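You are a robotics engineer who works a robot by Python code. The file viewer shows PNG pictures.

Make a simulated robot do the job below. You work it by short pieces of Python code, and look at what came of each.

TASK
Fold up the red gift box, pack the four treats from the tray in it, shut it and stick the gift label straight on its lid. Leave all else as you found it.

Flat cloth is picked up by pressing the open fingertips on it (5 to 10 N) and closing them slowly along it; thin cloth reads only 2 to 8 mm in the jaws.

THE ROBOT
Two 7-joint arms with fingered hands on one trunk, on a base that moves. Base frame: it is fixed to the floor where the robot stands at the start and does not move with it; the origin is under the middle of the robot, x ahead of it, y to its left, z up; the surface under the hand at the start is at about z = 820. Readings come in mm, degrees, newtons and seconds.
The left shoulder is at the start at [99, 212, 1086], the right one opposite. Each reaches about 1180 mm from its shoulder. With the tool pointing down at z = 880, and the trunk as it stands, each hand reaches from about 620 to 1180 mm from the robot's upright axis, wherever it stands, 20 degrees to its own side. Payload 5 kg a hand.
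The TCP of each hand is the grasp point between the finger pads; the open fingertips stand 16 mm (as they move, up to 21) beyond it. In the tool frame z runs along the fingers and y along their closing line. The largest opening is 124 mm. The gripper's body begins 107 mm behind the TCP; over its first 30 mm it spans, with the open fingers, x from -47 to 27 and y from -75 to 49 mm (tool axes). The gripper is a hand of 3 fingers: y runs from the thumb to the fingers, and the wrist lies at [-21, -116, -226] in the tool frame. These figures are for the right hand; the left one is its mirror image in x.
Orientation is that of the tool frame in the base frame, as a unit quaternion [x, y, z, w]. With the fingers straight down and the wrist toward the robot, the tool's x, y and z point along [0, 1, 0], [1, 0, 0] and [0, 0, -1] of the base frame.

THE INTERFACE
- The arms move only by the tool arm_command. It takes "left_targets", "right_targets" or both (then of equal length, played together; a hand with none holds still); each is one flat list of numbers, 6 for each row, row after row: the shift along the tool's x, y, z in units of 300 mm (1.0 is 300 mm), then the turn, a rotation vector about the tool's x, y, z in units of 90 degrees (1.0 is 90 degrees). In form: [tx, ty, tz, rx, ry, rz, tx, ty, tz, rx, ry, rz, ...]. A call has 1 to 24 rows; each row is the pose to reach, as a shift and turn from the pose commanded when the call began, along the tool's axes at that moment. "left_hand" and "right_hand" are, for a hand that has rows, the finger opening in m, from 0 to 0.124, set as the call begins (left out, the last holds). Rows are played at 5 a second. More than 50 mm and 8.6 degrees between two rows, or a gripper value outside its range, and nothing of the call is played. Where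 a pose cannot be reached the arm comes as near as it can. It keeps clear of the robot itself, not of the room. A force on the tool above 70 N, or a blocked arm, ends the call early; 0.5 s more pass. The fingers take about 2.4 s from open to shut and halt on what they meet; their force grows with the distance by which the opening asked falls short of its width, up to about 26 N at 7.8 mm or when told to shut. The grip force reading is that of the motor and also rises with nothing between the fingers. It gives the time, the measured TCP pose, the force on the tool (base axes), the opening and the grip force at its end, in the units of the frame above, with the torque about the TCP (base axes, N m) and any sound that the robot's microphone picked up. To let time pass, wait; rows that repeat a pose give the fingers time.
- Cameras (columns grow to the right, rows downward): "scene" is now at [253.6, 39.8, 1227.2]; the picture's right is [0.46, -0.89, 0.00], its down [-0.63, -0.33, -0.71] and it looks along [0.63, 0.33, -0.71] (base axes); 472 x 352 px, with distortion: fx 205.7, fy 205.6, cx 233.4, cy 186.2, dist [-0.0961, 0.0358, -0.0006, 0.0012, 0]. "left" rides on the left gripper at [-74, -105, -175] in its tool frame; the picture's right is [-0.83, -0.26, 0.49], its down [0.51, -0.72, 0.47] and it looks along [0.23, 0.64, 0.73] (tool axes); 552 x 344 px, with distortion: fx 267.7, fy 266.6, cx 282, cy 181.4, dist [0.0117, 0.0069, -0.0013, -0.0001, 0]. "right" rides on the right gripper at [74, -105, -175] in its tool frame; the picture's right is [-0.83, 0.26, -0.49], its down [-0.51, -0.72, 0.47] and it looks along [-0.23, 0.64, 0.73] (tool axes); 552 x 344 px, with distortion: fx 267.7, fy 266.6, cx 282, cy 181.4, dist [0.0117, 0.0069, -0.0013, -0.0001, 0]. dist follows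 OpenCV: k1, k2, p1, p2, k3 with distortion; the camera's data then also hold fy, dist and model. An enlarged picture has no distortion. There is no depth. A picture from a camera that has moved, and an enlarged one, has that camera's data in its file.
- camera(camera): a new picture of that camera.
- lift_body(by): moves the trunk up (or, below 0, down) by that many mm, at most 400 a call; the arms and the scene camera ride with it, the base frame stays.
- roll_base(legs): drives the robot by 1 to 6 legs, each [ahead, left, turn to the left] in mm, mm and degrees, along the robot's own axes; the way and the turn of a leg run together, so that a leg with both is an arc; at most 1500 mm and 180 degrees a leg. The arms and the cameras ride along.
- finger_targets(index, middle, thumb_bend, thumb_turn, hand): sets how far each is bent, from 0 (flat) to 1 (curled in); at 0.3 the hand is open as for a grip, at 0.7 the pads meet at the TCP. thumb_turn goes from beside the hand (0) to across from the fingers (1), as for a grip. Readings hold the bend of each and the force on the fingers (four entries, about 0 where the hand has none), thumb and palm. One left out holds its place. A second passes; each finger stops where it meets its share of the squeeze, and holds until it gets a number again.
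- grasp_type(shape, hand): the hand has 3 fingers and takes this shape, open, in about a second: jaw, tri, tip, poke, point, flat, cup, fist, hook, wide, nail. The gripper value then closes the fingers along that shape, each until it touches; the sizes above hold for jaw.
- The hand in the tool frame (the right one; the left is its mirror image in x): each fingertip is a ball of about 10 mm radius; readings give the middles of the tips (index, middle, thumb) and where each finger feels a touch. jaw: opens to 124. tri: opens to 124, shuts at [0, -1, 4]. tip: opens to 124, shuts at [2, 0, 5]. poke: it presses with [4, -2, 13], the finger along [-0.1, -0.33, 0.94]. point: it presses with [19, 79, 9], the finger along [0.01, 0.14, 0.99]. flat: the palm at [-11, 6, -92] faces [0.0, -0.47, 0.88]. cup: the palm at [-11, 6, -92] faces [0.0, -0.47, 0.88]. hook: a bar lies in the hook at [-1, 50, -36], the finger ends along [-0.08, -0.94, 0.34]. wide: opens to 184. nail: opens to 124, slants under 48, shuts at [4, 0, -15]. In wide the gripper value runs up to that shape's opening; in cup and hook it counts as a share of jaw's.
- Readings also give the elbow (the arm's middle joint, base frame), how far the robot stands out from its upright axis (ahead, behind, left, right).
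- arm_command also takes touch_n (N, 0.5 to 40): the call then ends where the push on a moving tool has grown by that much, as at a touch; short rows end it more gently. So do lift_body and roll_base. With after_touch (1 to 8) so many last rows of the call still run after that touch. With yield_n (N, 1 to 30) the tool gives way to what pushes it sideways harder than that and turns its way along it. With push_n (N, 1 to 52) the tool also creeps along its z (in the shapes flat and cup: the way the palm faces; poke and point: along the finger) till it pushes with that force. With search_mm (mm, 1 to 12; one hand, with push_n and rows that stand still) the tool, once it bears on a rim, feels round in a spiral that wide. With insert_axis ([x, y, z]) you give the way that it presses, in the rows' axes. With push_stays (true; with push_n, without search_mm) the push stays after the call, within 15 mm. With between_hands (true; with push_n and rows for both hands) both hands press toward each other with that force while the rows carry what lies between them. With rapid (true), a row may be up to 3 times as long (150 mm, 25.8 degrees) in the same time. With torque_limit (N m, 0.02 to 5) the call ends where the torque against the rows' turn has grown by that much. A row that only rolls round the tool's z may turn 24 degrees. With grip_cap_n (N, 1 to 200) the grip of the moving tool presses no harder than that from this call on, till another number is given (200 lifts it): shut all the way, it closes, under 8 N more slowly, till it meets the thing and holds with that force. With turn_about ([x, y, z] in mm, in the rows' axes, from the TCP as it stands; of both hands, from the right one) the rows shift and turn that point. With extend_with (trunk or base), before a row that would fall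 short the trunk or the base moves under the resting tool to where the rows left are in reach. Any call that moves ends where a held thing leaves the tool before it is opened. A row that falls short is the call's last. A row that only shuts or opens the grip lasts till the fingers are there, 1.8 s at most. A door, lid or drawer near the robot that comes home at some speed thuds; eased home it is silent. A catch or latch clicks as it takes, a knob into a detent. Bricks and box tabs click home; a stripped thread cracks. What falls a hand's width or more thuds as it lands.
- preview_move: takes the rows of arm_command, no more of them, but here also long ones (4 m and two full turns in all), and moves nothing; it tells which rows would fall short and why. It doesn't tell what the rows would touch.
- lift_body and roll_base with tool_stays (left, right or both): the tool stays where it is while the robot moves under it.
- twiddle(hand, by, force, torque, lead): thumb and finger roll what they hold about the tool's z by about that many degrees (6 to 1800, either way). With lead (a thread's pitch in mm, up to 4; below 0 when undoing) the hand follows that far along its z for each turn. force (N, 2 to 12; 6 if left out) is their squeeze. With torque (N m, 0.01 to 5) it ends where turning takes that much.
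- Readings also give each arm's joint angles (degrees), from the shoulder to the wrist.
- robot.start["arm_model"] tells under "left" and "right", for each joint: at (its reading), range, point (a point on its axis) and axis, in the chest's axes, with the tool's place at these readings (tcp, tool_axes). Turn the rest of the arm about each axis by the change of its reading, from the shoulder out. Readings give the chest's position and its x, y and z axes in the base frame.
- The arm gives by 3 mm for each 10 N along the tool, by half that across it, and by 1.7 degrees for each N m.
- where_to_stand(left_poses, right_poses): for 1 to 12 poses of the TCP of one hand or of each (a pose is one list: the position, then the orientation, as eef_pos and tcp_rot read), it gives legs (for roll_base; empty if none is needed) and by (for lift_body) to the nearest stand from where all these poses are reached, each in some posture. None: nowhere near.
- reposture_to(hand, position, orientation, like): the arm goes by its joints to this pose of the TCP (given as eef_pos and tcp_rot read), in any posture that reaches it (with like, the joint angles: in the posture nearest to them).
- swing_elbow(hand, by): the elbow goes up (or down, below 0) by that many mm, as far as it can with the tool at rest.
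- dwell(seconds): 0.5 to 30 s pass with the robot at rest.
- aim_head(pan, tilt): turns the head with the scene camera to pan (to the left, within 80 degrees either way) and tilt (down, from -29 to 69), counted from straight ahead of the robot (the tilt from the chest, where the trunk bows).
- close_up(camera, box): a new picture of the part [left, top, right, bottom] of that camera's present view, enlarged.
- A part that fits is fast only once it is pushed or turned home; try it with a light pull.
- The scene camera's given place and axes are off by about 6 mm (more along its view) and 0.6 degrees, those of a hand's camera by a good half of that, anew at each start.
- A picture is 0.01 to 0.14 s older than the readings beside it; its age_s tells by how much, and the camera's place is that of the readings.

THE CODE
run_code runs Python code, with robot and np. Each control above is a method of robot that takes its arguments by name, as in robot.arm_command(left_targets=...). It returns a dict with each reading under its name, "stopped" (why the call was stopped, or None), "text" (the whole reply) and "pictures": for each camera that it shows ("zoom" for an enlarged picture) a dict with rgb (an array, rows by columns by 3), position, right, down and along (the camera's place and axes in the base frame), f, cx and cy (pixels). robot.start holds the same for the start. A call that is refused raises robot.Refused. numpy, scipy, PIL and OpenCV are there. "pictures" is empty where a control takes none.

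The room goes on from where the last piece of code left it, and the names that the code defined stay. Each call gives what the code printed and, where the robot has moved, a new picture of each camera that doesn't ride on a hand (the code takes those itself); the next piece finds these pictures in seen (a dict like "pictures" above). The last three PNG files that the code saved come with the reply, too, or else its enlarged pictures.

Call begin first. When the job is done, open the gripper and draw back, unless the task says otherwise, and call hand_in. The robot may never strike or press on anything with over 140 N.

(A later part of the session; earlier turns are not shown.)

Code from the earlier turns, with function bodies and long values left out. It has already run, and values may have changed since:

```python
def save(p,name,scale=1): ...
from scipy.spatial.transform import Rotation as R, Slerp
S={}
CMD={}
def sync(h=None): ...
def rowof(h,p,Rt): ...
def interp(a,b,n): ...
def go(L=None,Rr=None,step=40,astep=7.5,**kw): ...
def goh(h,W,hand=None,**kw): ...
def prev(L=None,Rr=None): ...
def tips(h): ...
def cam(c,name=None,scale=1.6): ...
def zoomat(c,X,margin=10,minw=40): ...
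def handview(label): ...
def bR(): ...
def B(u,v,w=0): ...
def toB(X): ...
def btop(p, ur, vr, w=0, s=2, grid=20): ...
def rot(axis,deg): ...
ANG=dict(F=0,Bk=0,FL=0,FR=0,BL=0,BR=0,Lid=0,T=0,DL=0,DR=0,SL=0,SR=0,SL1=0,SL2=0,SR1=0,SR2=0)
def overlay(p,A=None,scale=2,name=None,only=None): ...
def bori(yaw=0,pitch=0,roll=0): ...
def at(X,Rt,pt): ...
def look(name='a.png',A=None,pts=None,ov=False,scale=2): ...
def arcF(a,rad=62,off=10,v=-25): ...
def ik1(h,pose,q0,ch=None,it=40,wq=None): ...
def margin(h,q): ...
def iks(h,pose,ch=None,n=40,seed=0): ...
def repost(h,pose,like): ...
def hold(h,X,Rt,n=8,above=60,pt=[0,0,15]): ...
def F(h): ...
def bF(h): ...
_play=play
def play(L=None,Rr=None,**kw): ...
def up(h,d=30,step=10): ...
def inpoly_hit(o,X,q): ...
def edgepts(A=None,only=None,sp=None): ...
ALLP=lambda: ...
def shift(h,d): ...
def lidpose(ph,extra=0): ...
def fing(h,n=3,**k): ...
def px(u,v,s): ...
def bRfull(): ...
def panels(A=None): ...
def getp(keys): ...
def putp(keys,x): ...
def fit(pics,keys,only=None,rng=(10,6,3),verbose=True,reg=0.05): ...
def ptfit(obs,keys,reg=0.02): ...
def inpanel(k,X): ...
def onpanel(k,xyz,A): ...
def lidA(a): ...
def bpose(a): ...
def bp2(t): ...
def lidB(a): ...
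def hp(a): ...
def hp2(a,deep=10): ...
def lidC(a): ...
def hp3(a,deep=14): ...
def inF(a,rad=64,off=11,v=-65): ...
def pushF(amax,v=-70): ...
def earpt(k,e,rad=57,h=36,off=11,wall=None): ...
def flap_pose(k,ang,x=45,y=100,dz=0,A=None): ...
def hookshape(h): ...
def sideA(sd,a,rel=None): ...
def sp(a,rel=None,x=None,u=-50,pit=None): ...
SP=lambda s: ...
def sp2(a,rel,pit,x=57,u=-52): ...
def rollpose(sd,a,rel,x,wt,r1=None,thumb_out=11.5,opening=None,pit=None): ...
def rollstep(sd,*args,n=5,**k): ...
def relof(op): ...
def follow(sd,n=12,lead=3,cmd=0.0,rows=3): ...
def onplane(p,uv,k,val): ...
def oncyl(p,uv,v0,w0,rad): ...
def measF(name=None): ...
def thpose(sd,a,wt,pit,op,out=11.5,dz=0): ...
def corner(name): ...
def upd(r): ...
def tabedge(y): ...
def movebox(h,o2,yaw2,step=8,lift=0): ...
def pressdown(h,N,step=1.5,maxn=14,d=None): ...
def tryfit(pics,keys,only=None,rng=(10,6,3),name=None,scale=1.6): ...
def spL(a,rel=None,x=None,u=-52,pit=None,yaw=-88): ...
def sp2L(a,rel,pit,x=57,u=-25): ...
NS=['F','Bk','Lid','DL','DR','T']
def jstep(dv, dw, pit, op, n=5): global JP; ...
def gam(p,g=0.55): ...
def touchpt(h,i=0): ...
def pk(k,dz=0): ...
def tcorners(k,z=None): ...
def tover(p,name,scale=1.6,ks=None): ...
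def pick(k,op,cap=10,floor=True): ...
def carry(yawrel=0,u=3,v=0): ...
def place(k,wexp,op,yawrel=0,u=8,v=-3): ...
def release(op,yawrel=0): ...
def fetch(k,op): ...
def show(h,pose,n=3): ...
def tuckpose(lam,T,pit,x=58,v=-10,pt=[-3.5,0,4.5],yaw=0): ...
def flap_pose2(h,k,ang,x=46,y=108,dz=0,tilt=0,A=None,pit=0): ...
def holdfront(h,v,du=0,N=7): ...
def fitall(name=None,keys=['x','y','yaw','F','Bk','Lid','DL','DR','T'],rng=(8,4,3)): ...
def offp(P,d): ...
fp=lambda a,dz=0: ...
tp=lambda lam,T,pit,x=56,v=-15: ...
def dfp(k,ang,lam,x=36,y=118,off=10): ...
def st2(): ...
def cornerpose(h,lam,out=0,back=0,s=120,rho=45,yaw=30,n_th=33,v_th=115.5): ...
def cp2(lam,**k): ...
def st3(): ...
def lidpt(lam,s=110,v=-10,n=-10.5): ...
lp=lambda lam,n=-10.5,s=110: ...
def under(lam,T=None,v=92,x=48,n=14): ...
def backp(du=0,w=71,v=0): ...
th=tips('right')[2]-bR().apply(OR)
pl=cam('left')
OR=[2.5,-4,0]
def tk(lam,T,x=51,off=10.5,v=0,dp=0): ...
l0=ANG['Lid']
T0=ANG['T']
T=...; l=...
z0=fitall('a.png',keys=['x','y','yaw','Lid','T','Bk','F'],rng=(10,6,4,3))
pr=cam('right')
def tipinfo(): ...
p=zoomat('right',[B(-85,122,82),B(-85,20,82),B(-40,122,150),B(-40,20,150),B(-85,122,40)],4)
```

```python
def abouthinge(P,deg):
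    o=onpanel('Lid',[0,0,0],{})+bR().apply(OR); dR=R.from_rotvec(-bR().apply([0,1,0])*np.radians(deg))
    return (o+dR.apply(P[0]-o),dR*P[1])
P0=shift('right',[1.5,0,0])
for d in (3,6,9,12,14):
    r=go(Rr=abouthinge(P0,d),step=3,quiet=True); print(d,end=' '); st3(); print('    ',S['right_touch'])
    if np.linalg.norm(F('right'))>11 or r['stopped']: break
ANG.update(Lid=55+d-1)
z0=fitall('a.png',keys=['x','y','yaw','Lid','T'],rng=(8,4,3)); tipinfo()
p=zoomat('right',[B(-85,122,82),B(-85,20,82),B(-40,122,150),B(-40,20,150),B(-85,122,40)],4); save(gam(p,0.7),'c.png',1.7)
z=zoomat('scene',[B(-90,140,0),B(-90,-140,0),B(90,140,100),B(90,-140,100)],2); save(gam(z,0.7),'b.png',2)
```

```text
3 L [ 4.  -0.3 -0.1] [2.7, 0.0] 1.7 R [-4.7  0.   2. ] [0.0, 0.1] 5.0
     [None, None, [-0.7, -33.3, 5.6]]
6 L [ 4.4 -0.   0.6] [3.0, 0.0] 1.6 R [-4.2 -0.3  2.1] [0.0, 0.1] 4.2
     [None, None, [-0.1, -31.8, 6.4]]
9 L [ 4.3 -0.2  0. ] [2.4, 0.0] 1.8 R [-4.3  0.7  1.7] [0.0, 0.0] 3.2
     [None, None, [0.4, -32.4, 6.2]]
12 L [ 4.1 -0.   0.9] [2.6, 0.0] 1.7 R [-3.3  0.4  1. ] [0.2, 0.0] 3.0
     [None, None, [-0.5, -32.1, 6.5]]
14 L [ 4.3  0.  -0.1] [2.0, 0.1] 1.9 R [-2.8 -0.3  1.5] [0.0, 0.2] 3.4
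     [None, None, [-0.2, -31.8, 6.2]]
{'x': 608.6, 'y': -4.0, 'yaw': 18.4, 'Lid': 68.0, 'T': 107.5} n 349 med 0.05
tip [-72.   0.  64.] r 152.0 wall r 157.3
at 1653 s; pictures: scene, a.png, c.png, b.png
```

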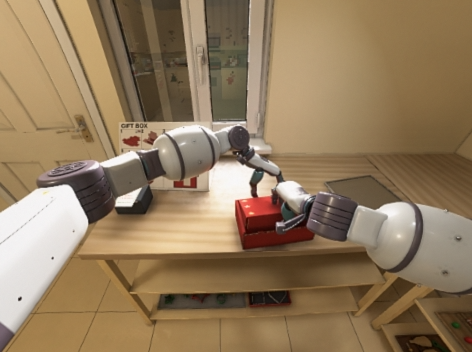

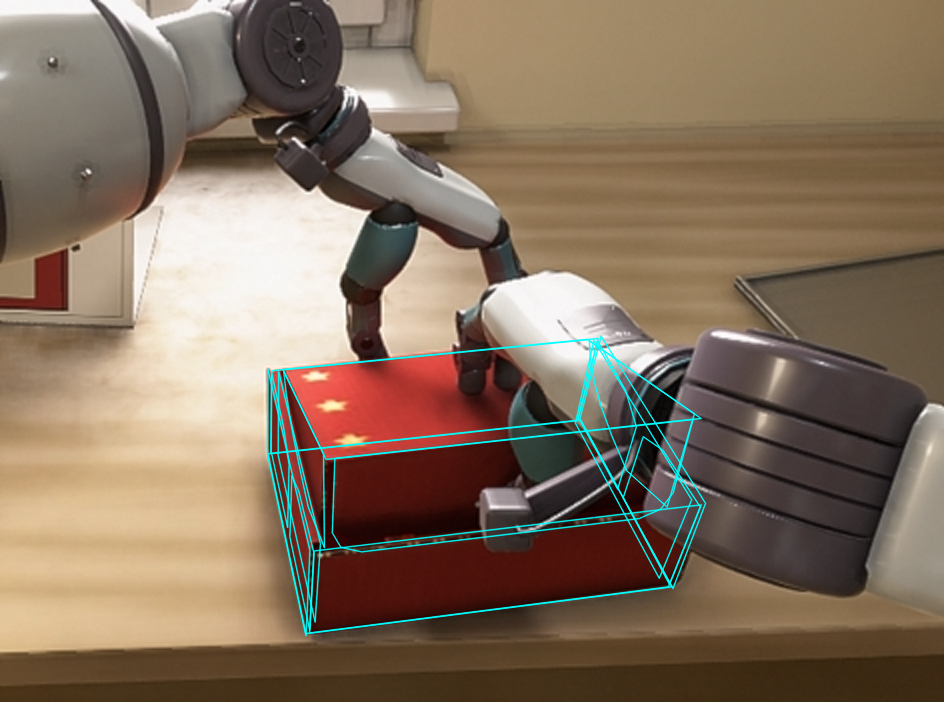

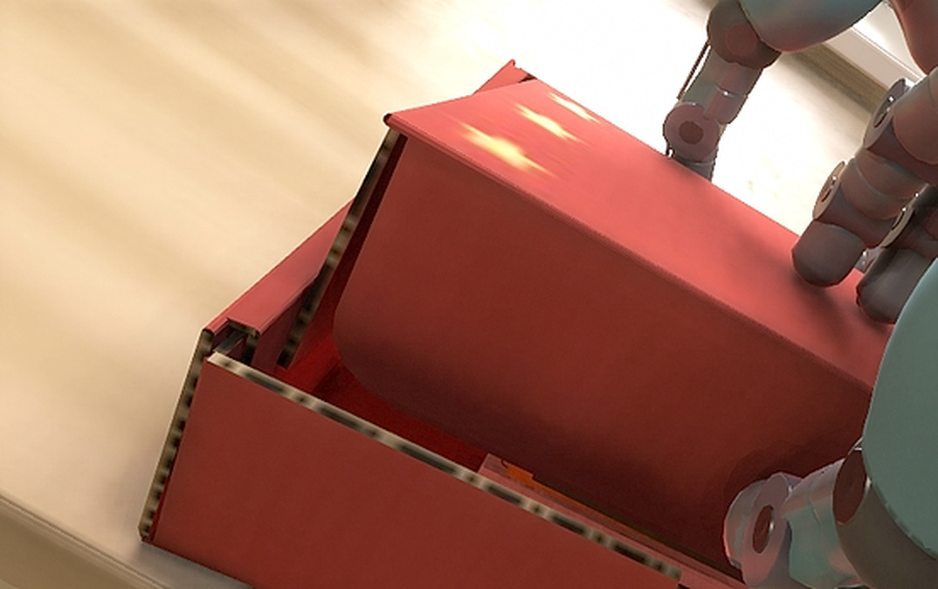

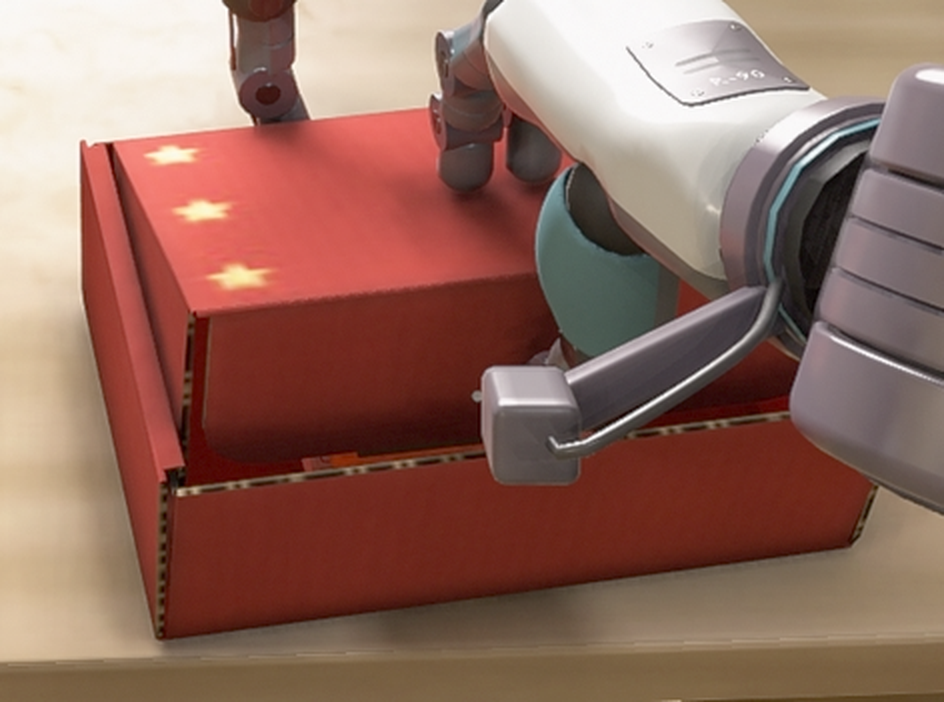

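```python
FT=np.array([-4,39,5.]); 
X0=CMD['right'][0]+CMD['right'][1].apply(FT)
print(inpanel('Lid',X0-bR().apply(OR)))
for p in (18,10,2,-4):
    r=go(Rr=at(X0+bR().apply([0,0,-0.5]),bori(0,p),FT),astep=3,quiet=True); print(p,end=' '); st3()
z0=fitall('a.png',keys=['x','y','yaw','Lid'],rng=(8,4,3))
s0=inpanel('Lid',X0-bR().apply(OR))[0]
fl=lambda lam: offp(at(onpanel('Lid',[s0,0,-10],{'Lid':lam}),bori(0,-4),FT),OR)
for l in (72,77,82,86,89):
    r=go(Rr=fl(l),step=3,quiet=True); print(l,end=' '); st3()
    if np.linalg.norm(F('right'))>14 or r['stopped']: break
ANG.update(Lid=l-1,T=91)
z=zoomat('scene',[B(-90,140,0),B(-90,-140,0),B(90,140,100),B(90,-140,100)],2); save(gam(z,0.7),'b.png',2)
p=zoomat('right',[B(-85,122,82),B(-85,20,82),B(80,122,82),B(-40,20,100),B(-85,122,0)],4); save(gam(p,0.7),'c.png',1.7)
```

```text
[ 86.3  -4.4 -10.5]
18 L [ 3.7 -0.4 -0.5] [2.5, 0.0] 1.7 R [-1.8 -0.1  2.1] [0.5, 2.6] 2.7
10 L [ 2.8 -0.1 -1.7] [1.8, 0.0] 1.4 R [-0.9 -0.2  2.6] [0.1, 4.8] 3.2
2 L [ 2.2  0.3 -0.3] [1.6, 0.0] 1.3 R [-0.4  0.3  3.9] [0.0, 7.9] 4.4
-4 L [ 1.4  0.2 -0.1] [1.0, 0.0] 0.9 R [-1.1  0.8  2.3] [0.0, 6.2] 5.3
{'x': 607.1, 'y': -5.3, 'yaw': 18.5, 'Lid': 67.6} n 477 med 0.43
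72 L [3.1 0.4 0.9] [1.6, 0.0] 0.9 R [-3.1 -3.6  5.5] [0.1, 8.7] 5.6
77 L [1.8 0.6 0.3] [1.1, 0.1] 1.1 R [-4.7 -2.5  4.7] [0.0, 4.8] 4.4
82 L [ 1.9 -0.2  0.9] [0.8, 0.0] 0.9 R [-0.3  1.2  2.6] [0.0, 2.9] 0.0
86 L [ 0.6 -0.3  0.4] [0.5, 0.1] 0.7 R [-0.2 -0.5  2.4] [0.8, 1.8] 0.1
89 L [ 1.8  0.6 -0.1] [1.3, 0.0] 0.5 R [ 0.  -1.5  3.5] [2.7, 0.0] 0.0
at 1663 s; pictures: scene, a.png, b.png, c.png
```

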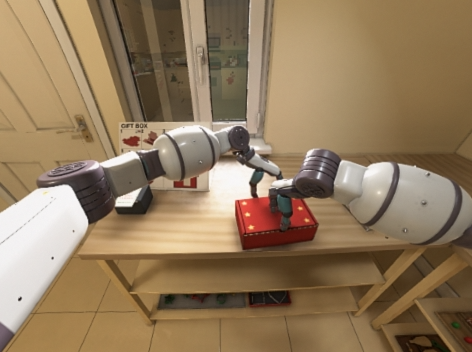

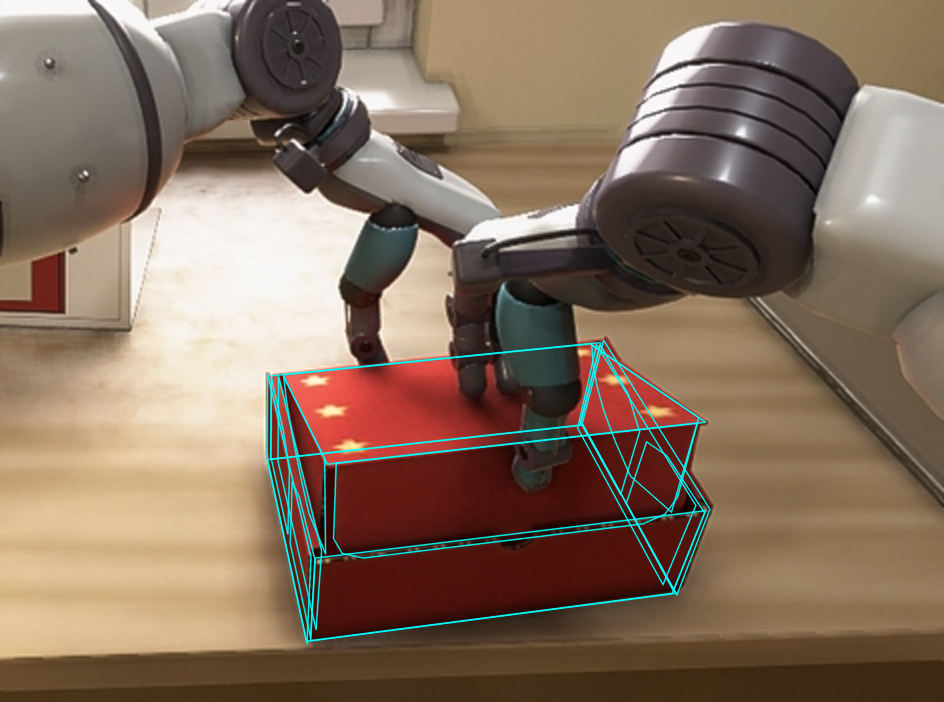

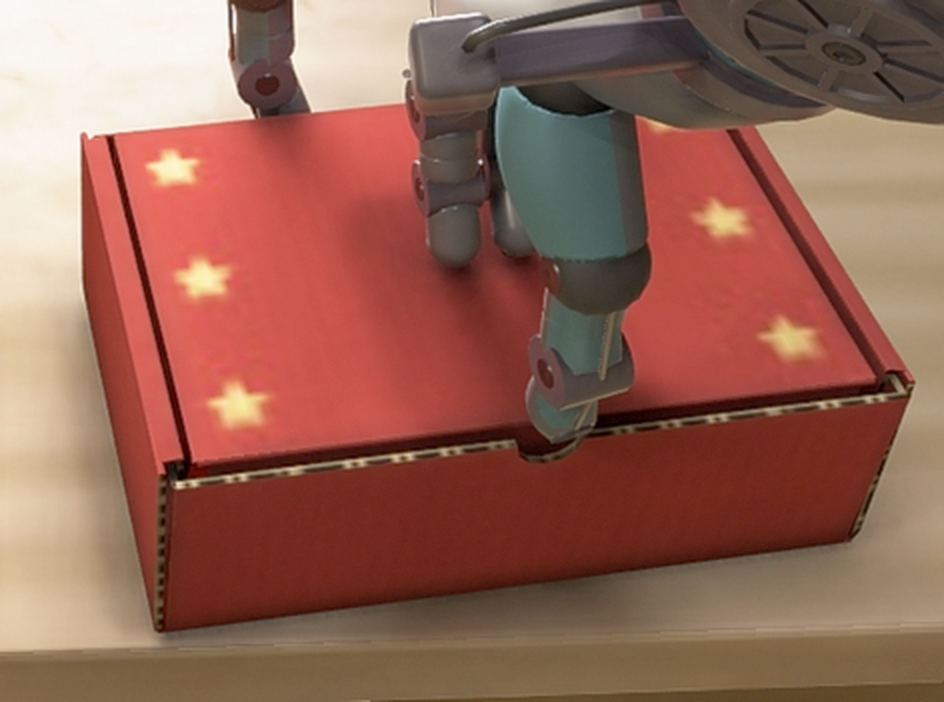

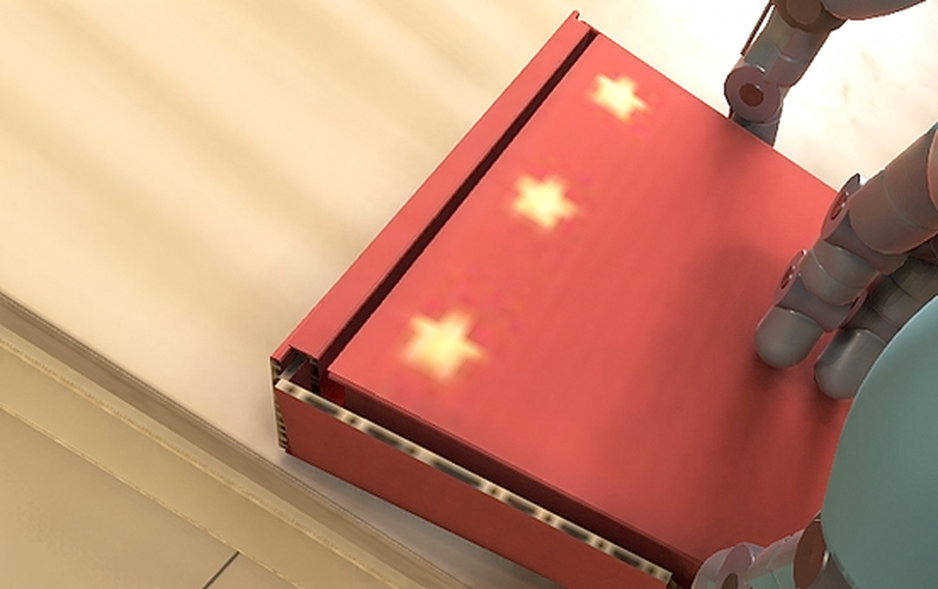

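```python
pressdown('right',8,step=1.2)
upd(robot.dwell(seconds=15)); print(bF('right'),S['right_finger forces'],toB(tips('right')).round(1))
p=zoomat('right',[B(-85,122,82),B(-85,20,82),B(80,122,82),B(-40,20,100),B(-85,122,0)],4); save(gam(p,0.7),'a.png',1.7)
go(Rr=shift('right',[0,0,14]),step=3,quiet=True); sync('right'); upd(robot.dwell(seconds=3))
p=zoomat('right',[B(-85,122,82),B(-85,20,82),B(80,122,82),B(-40,20,100),B(-85,122,0)],4); save(gam(p,0.7),'c.png',1.7)
z=zoomat('scene',[B(-90,140,0),B(-90,-140,0),B(90,140,100),B(90,-140,100)],2); save(gam(z,0.7),'b.png',2); st3()
```

```text
right press [-0.8 -2.6 10. ] [[-3.0, 9.0, 92.0], [-3.0, -14.0, 92.0], [-82.0, 2.0, 98.0]]
[-0.9 -0.5 10.8] [11.0, 0.0, 0.0, 0.0, 0.0, 0.0] [[ -1.4   9.6  91.3]
 [ -2.  -14.5  91.7]
 [-82.2   1.9  97.5]]
L [ 0.1 -0.1 -0.9] [0.2, 0.0] 0.5 R [ 0.3 -0.2 -0.5] [0.0, 0.0] 0.0
at 1687 s; pictures: scene, a.png, c.png, b.png
```

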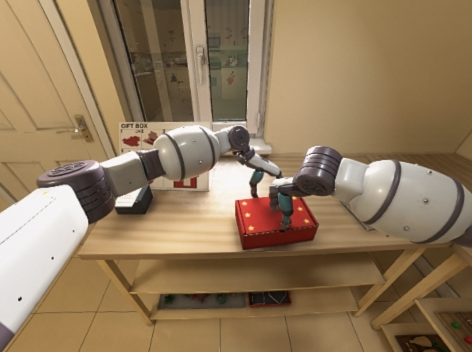

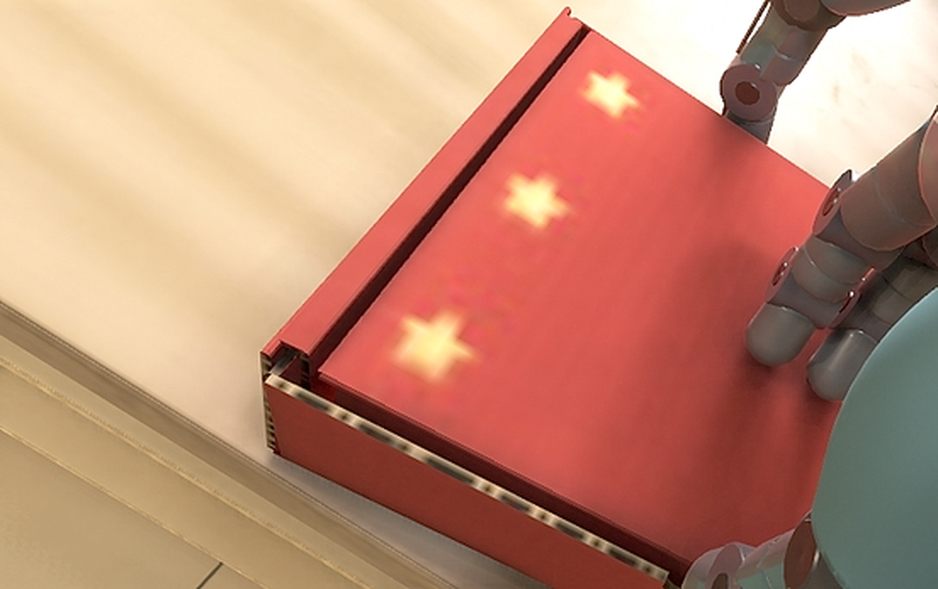

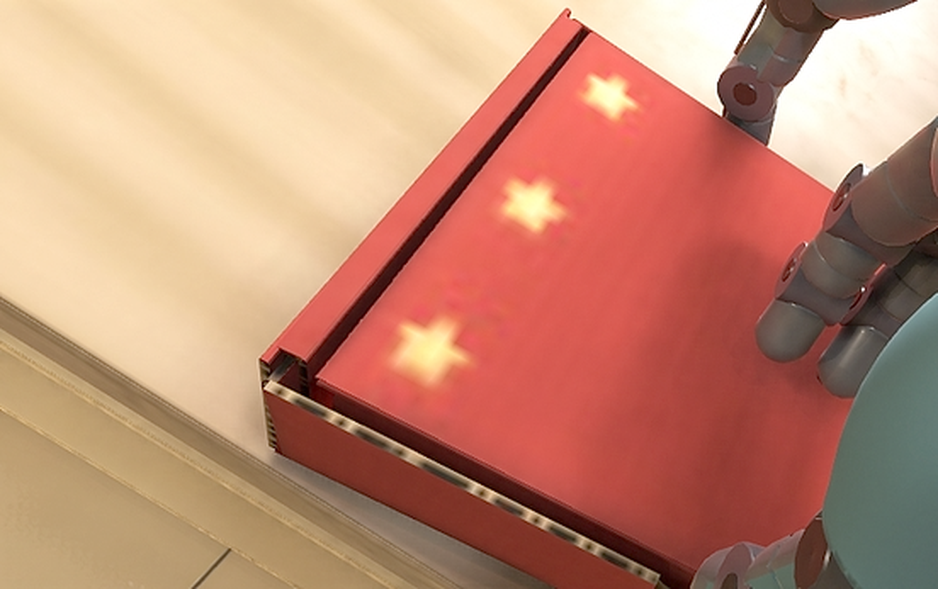

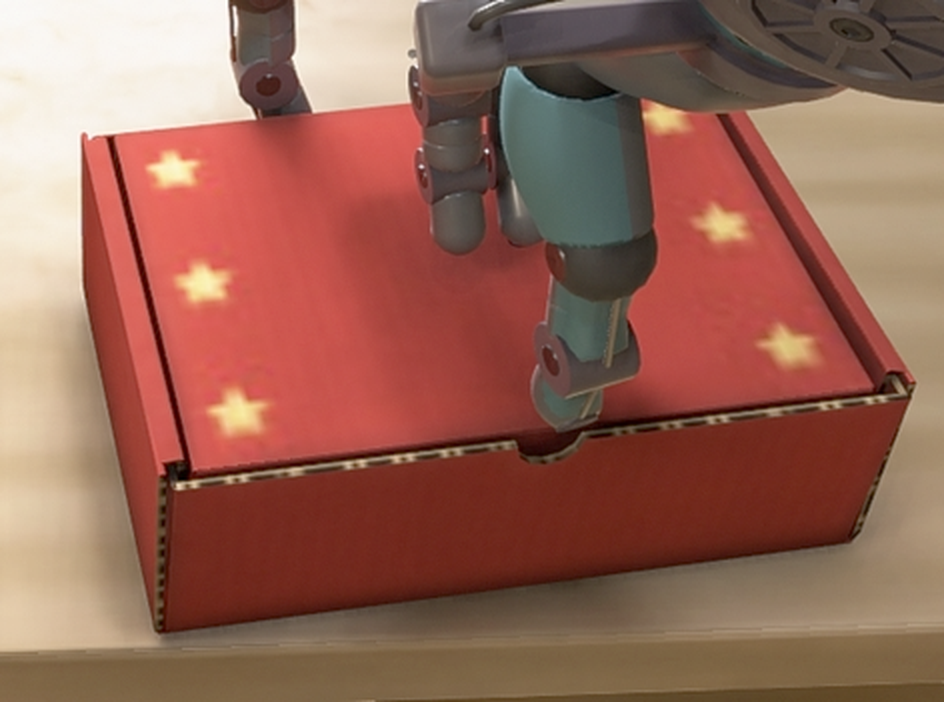

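```python
ANG.update(Lid=90.5,T=90)
Rt=bori(0,36); TP=[0,-40.5,4.5]
W=[shift('right',[-25,0,15]),offp(at(B(-115,0,95),bori(0,25),TP),OR),offp(at(B(-108,0,57),Rt,TP),OR)]
t=prev(Rr=W+[offp(at(B(-85,0,57),Rt,TP),OR)])
if 'every row' in t:
    r=go(Rr=W,step=10,touch_n=3,quiet=True); print(toB(tips('right')).round())
    r=go(Rr=shift('right',[12,0,0]),step=3,quiet=True); st3()
    for i in range(12):
        tgt=shift('right',[1.5,0,0]); _play(None,[tgt]*3,quiet=True); print(toB(tips('right')[2]).round(1),end=' '); st3()
        if -bF('right')[0]>7: break
    upd(robot.dwell(seconds=10))
    z=zoomat('scene',[B(-95,140,0),B(-60,70,95),B(-95,70,0),B(-40,140,125)],2); save(gam(z,0.7),'a.png',2)
    p=zoomat('right',[B(-85,122,82),B(-85,20,82),B(80,122,82),B(-40,20,100),B(-85,122,0)],4); save(gam(p,0.7),'c.png',1.7)
```

```text
every row is in reach
[[ -41.    3.  103.]
 [ -40.  -21.  103.]
 [-106.   -4.   57.]]
L [0.7 0.2 0. ] [0.3, 0.0] 0.3 R [ 0.1 -0.6  0.9] [0.0, 0.0] 0.1
[-93.3  -3.8  57.2] L [ 0.8 -0.4  0. ] [0.5, 0.0] 0.2 R [-0.4 -1.1  0.9] [0.0, 0.1] 0.1
[-90.7  -3.7  55.7] L [1.2 0.2 0.8] [0.7, 0.0] 0.2 R [ 0.3  0.9 -1. ] [0.0, 0.0] 0.2
[-91.6  -4.1  54.2] L [0. 0. 0.] [0.1, 0.0] 0.3 R [-1.4  0.3  0.1] [0.0, 0.1] 1.2
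[-90.   -2.2  55.9] L [ 1.1 -0.4 -0.1] [0.7, 0.0] 0.4 R [-2.1  1.3  0.4] [0.0, 0.0] 2.1
[-88.6  -2.9  56.4] L [ 1.  -0.3 -0.9] [0.6, 0.0] 0.4 R [-1.9  0.9 -0.7] [0.1, 0.0] 1.9
[-86.1  -4.3  56.7] L [ 1.8 -0.6 -0.1] [1.0, 0.0] 0.6 R [-2.8  0.8 -0.8] [0.1, 0.0] 3.1
[-85.9  -2.3  54.8] L [ 2.3 -1.1  0.5] [1.9, 0.0] 0.9 R [-3.8  0.   0.5] [0.0, 0.0] 4.1
[-85.9  -2.6  55.1] L [ 4.5  0.7 -0.2] [2.5, 0.0] 1.7 R [-5.3  0.5 -0.3] [0.1, 0.0] 5.6
[-83.8  -3.9  55.9] L [ 4.6 -0.1 -0.8] [2.9, 0.1] 2.5 R [-6.3 -0.5 -0.1] [0.1, 0.0] 6.4
[-81.6  -4.7  55.8] L [ 7.6  0.4 -0.2] [3.9, 0.0] 3.2 R [-7.6  0.5  0.6] [0.1, 0.0] 8.6
at 1710 s; pictures: scene, a.png, c.png
```

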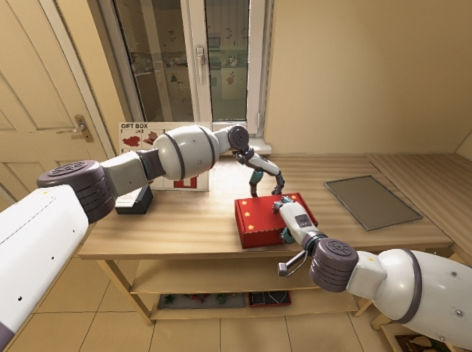

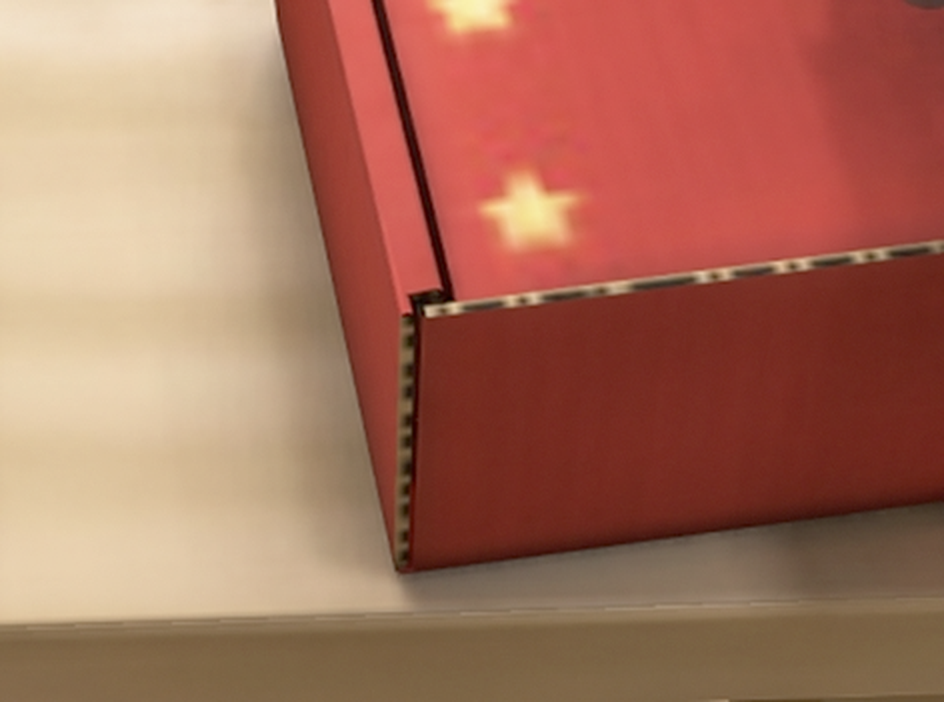

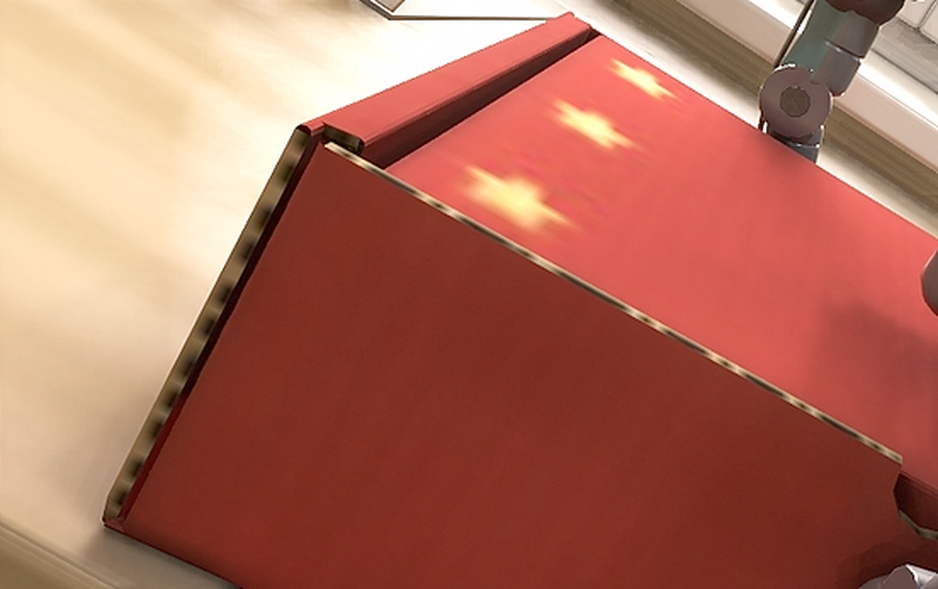

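```python
go(Rr=shift('right',[-14,0,0]),step=2.5,quiet=True); sync('right')
go(Rr=[shift('right',[-20,0,40]),(B(-80,-190,190),bori(60,10))],step=20,quiet=True)
sync('left'); go(L=[shift('left',[12,0,0]),shift('left',[14,0,70]),(B(0,200,190),bori(-70,5))],step=15,quiet=True)
upd(robot.grasp_type(shape='point',hand='right')); upd(robot.grasp_type(shape='point',hand='left')); upd(robot.dwell(seconds=1.5))
PT=np.array(S['right_fingertips'][0]); PL=np.array(S['left_fingertips'][0])
ANG.update(F=90,Bk=90,Lid=91,T=89)
CL=['F','Lid','SL','SR','Bk']
z0=zoomat('scene',[B(-90,140,0),B(-90,-140,0),B(90,140,100),B(90,-140,100)],2); fit([z0],['x','y','yaw'],only=CL,rng=(14,8,4)); overlay(z0,None,2,'a.png',only=CL)
pl=cam('left'); pr=cam('right'); bl,_=tryfit([pl],['x','y','yaw'],only=CL,name='b.png'); br,_=tryfit([pr],['x','y','yaw'],only=CL,name='c.png')
```

```text
{'x': 607.1, 'y': -5.1, 'yaw': 18.6} n 405 med 0.55
{'x': 602.7, 'y': -0.6, 'yaw': 18.6} n 346 med 0.26
  offset in box frame [-2.7  5.7  0. ]
{'x': 611.2, 'y': -8.3, 'yaw': 17.9} n 318 med 0.03
  offset in box frame [ 2.9 -4.4  0. ]
at 1725 s; pictures: scene, a.png, b.png, c.png
```

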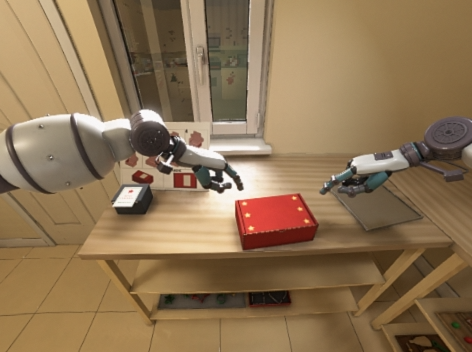

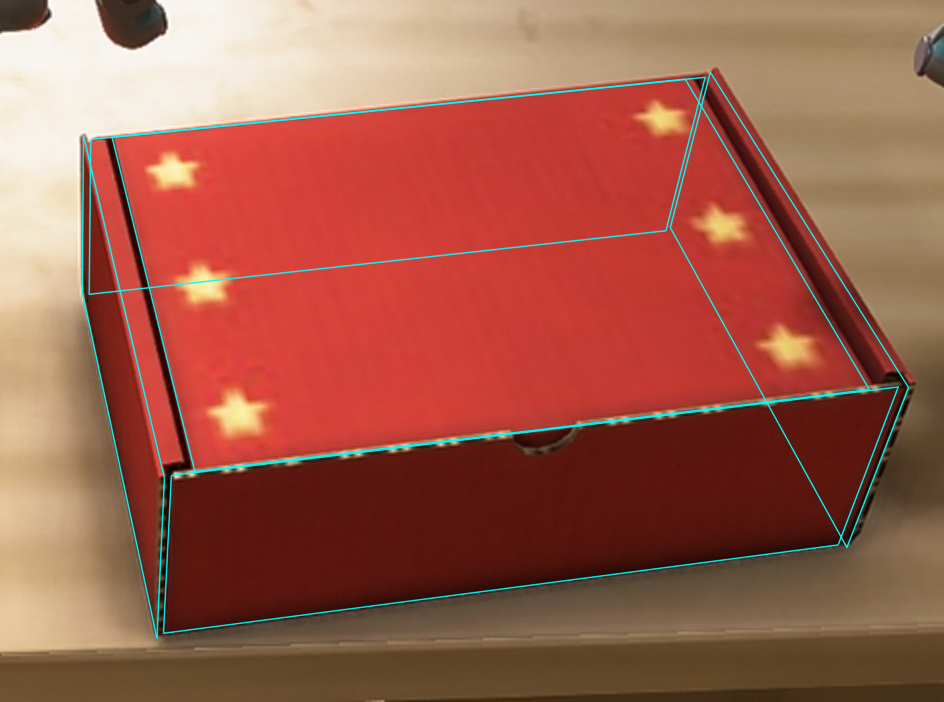

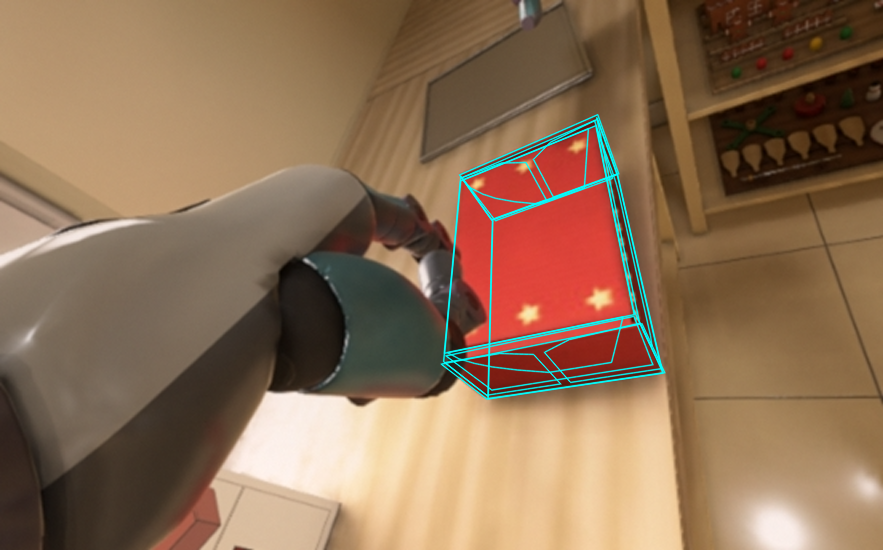

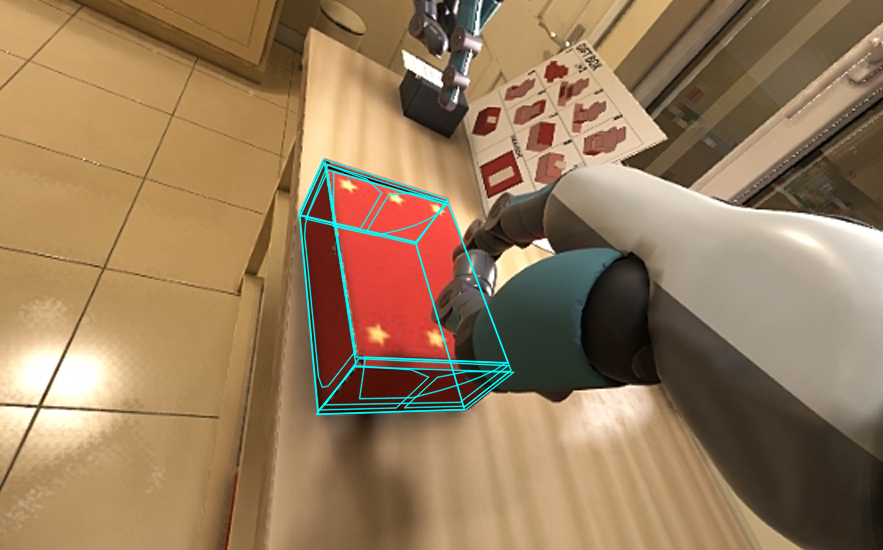

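```python
Lq=bori(-25,2); Rq=bori(15,2)
WL=[at(B(-5,120,150),Lq,PL),at(B(-5,120,101),Lq,PL)]; WR=[at(B(-5,-122,150),Rq,PT),at(B(-5,-122,101),Rq,PT)]
t=prev(L=WL,Rr=WR)
if 'every row' in t:
    go(L=WL[0],Rr=WR[0],step=25,quiet=True); r=go(L=WL[1],Rr=WR[1],step=8,touch_n=3,quiet=True)
    r=go(L=shift('left',[0,0,-12]),step=1.5,touch_n=2.5,quiet=True); print(toB(tips('left')[0]),touchpt('left'))
    r=go(Rr=shift('right',[0,0,-12]),step=1.5,touch_n=2.5,quiet=True); print(toB(tips('right')[0]),touchpt('right'))
    z=zoomat('scene',[B(-90,150,0),B(-90,-150,0),B(90,150,120),B(90,-150,120)],2); save(gam(z,0.7),'a.png',2)
    p=zoomat('right',[B(-40,140,80),B(30,100,120),B(-40,100,80),B(30,140,120)],4); save(gam(p,0.7),'b.png',1.3)
    p=zoomat('left',[B(-40,-140,80),B(30,-100,120),B(-40,-100,80),B(30,-140,120)],4); save(gam(p,0.7),'c.png',1.3)
```

```text
every row is in reach
STOPPED stopped in row 8 (left hand): the force on the tool changed by as much as was asked; the commanded pose now lies on the row's line, as far along as the tool got
[ -5.1 118.7  91.9] [ -6.  118.6  84.2]
STOPPED stopped in row 8 (right hand): the force on the tool changed by as much as was asked; the commanded pose now lies on the row's line, as far along as the tool got
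[  -6.  -122.    93.1] [  -4.7 -119.9   86. ]
at 1734 s; pictures: scene, a.png, b.png, c.png
```

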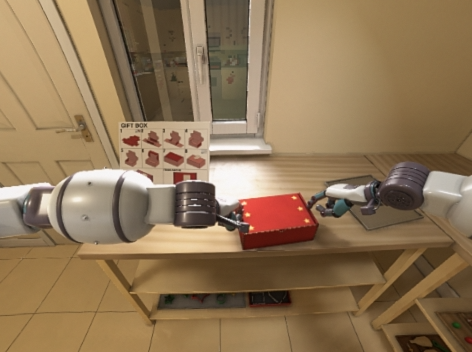

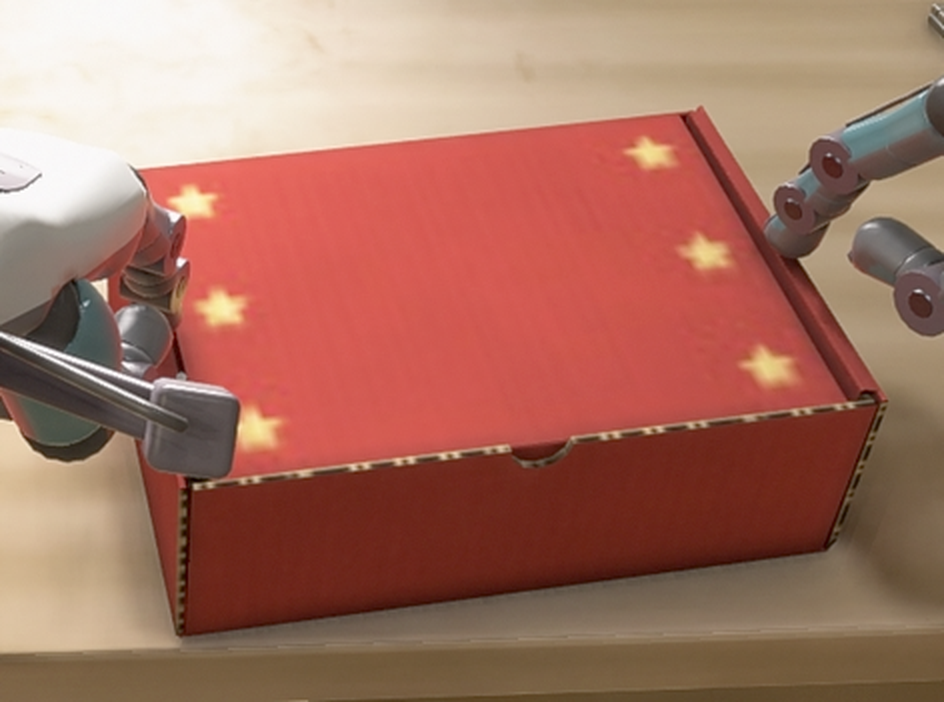

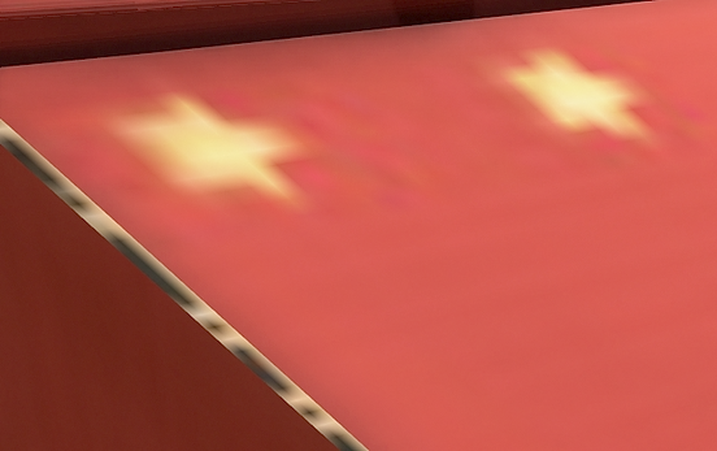

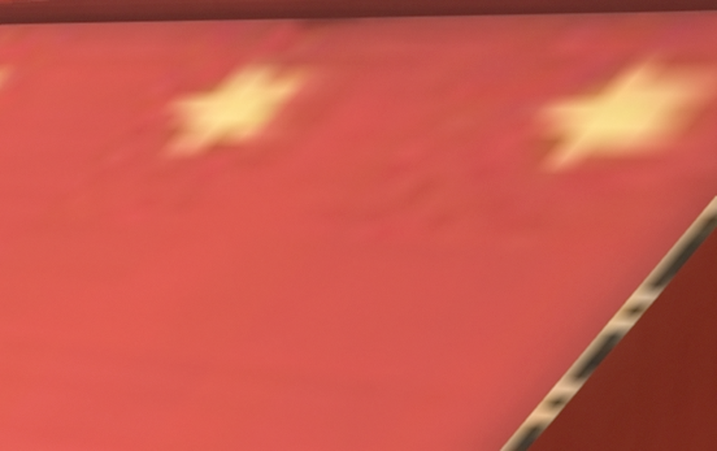

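```python
go(Rr=[shift('right',[0,0,3]),shift('right',[0,2.5,3]),shift('right',[0,2.5,0])],quiet=True)
for i in range(14):
    a={}; tg={}
    for h in('left','right'):
        tg[h]=(CMD[h][0]+[0,0,-2.5 if F(h)[2]<25 else 0],CMD[h][1]); a[h+'_targets']=np.concatenate([rowof(h,*tg[h])]*3).tolist()
    r=upd(robot.arm_command(**a)); CMD.update(tg)
    print(i,bF('left'),toB(tips('left')[0]).round(1),bF('right'),toB(tips('right')[0]).round(1),r['stopped'])
    if min(F('left')[2],F('right')[2])>25 or r['stopped']: break
z=zoomat('scene',[B(-90,150,0),B(-90,-150,0),B(90,150,120),B(90,-150,120)],2); save(gam(z,0.7),'a.png',2)
go(L=shift('left',[0,0,45]),Rr=shift('right',[0,0,45]),step=6,quiet=True); sync()
go(L=shift('left',[0,0,50]),Rr=shift('right',[0,0,50]),step=15,quiet=True)
```

```text
0 [0.4 0.6 1.5] [ -4.4 120.4  92.9] [-0.6 -1.1  3.8] [  -4.9 -120.3   93. ] None
1 [1.  0.7 5.2] [ -5.2 120.6  92.1] [-0.5 -1.4  5.8] [  -2.3 -118.    92.1] None
2 [-0.5  0.1  8.6] [ -5.3 118.8  91.5] [-1.1 -0.8  7.9] [  -5.  -118.7   92.6] None
   # 1738.6 ['heard: click, click']
3 [-0.8 -0.1 10.6] [ -5.7 119.1  90.6] [-1.5 -2.1 11.6] [  -3.6 -118.3   90.9] None
4 [-0.4  0.1 12.4] [ -4.3 118.5  92.9] [ 0.4 -1.3 12.5] [  -3.9 -118.6   92. ] None
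5 [ 0.6 -0.1 14. ] [ -4.3 118.7  92.8] [-0.8 -1.3 15.1] [  -4.7 -118.2   93.1] None
6 [-1.2  0.9 17.7] [ -4.2 119.3  90.3] [ 0.8 -3.2 16. ] [  -3.8 -117.5   92.2] None
7 [-0.9  2.6 20.6] [ -4.7 117.8  89.9] [-1.1 -2.5 19.2] [  -3.5 -118.4   90.9] None
8 [-0.4  2.2 22.6] [ -5.4 117.4  89.1] [-1.4 -2.9 22.1] [  -4.1 -119.    91.5] None
9 [ 0.5  0.8 24.8] [ -4.7 119.5  90.7] [-2.3 -4.3 25.9] [  -4.9 -117.2   90.7] None
10 [-0.2  1.5 26.1] [ -5.7 116.9  89.7] [-0.9 -3.2 25.3] [  -3.7 -118.2   91.2] None
at 1749 s; pictures: scene, a.png
```

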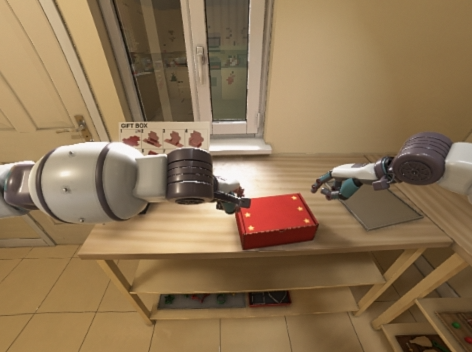

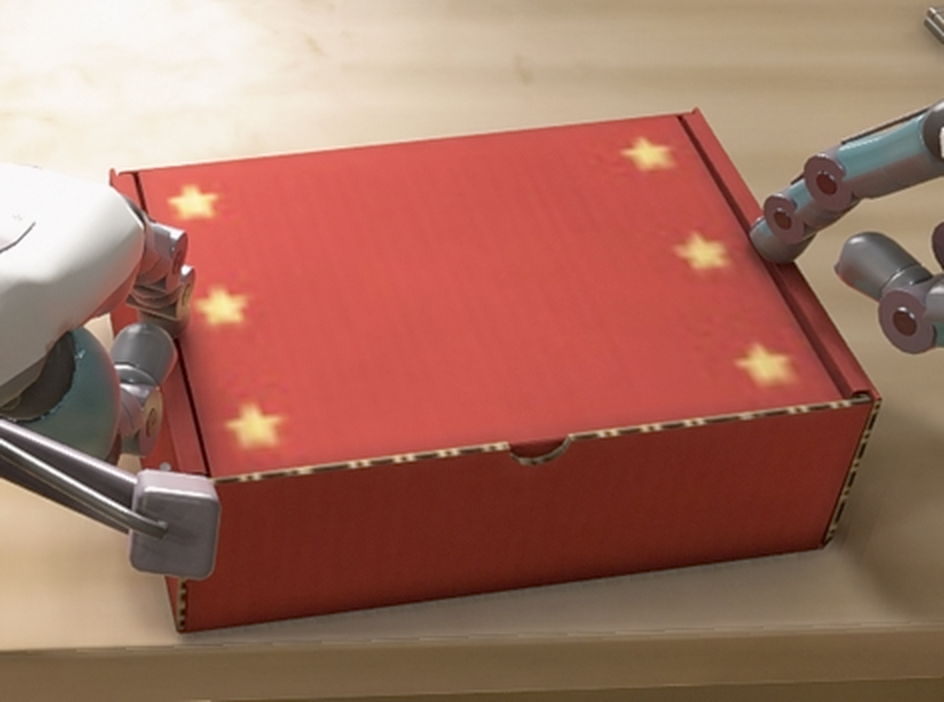

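```python
def spinetest(h,N=22,holdt=0,u=-5,v=None):
    Rt,pt=(Lq,PL) if h=='left' else (Rq,PT); v=v or (119.5 if h=='left' else -119)
    goh(h,[at(B(u,v,125),Rt,pt),at(B(u,v,98),Rt,pt)],step=12,quiet=True); out=[]
    for i in range(20):
        tg=(CMD[h][0]+[0,0,-2.5],CMD[h][1]); r=upd(robot.arm_command(**{h+'_targets':np.concatenate([rowof(h,*tg)]*2).tolist()})); CMD[h]=tg
        out.append((round(F(h)[2],1),round(toB(tips(h)[0])[2],1))+(('CLICK',) if 'click' in r['text'] else ()))
        if F(h)[2]>N or r['stopped']: break
    print(h,out)
    while holdt>0: upd(robot.dwell(seconds=min(30,holdt))); holdt-=30
    goh(h,shift(h,[0,0,45]),step=6,quiet=True); sync(h)
spinetest('left'); spinetest('right')
z=zoomat('scene',[B(-90,150,0),B(-90,-150,0),B(90,150,120),B(90,-150,120)],2); save(gam(z,0.7),'a.png',2)
```

```text
left [(np.float64(0.5), np.float64(95.1)), (np.float64(0.9), np.float64(92.7)), (np.float64(1.5), np.float64(91.2)), (np.float64(4.2), np.float64(90.9)), (np.float64(6.2), np.float64(90.6)), (np.float64(9.9), np.float64(89.5)), (np.float64(12.0), np.float64(91.7)), (np.float64(14.7), np.float64(90.5)), (np.float64(17.8), np.float64(88.9)), (np.float64(19.6), np.float64(89.9)), (np.float64(23.4), np.float64(91.0))]
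right [(np.float64(-0.3), np.float64(96.7)), (np.float64(0.0), np.float64(94.2)), (np.float64(2.8), np.float64(92.8)), (np.float64(6.1), np.float64(90.8)), (np.float64(8.1), np.float64(91.2)), (np.float64(11.0), np.float64(92.1)), (np.float64(14.8), np.float64(91.6)), (np.float64(16.6), np.float64(91.3)), (np.float64(18.4), np.float64(91.4)), (np.float64(20.5), np.float64(90.8)), (np.float64(25.0), np.float64(91.6))]
at 1772 s; pictures: scene, a.png
```

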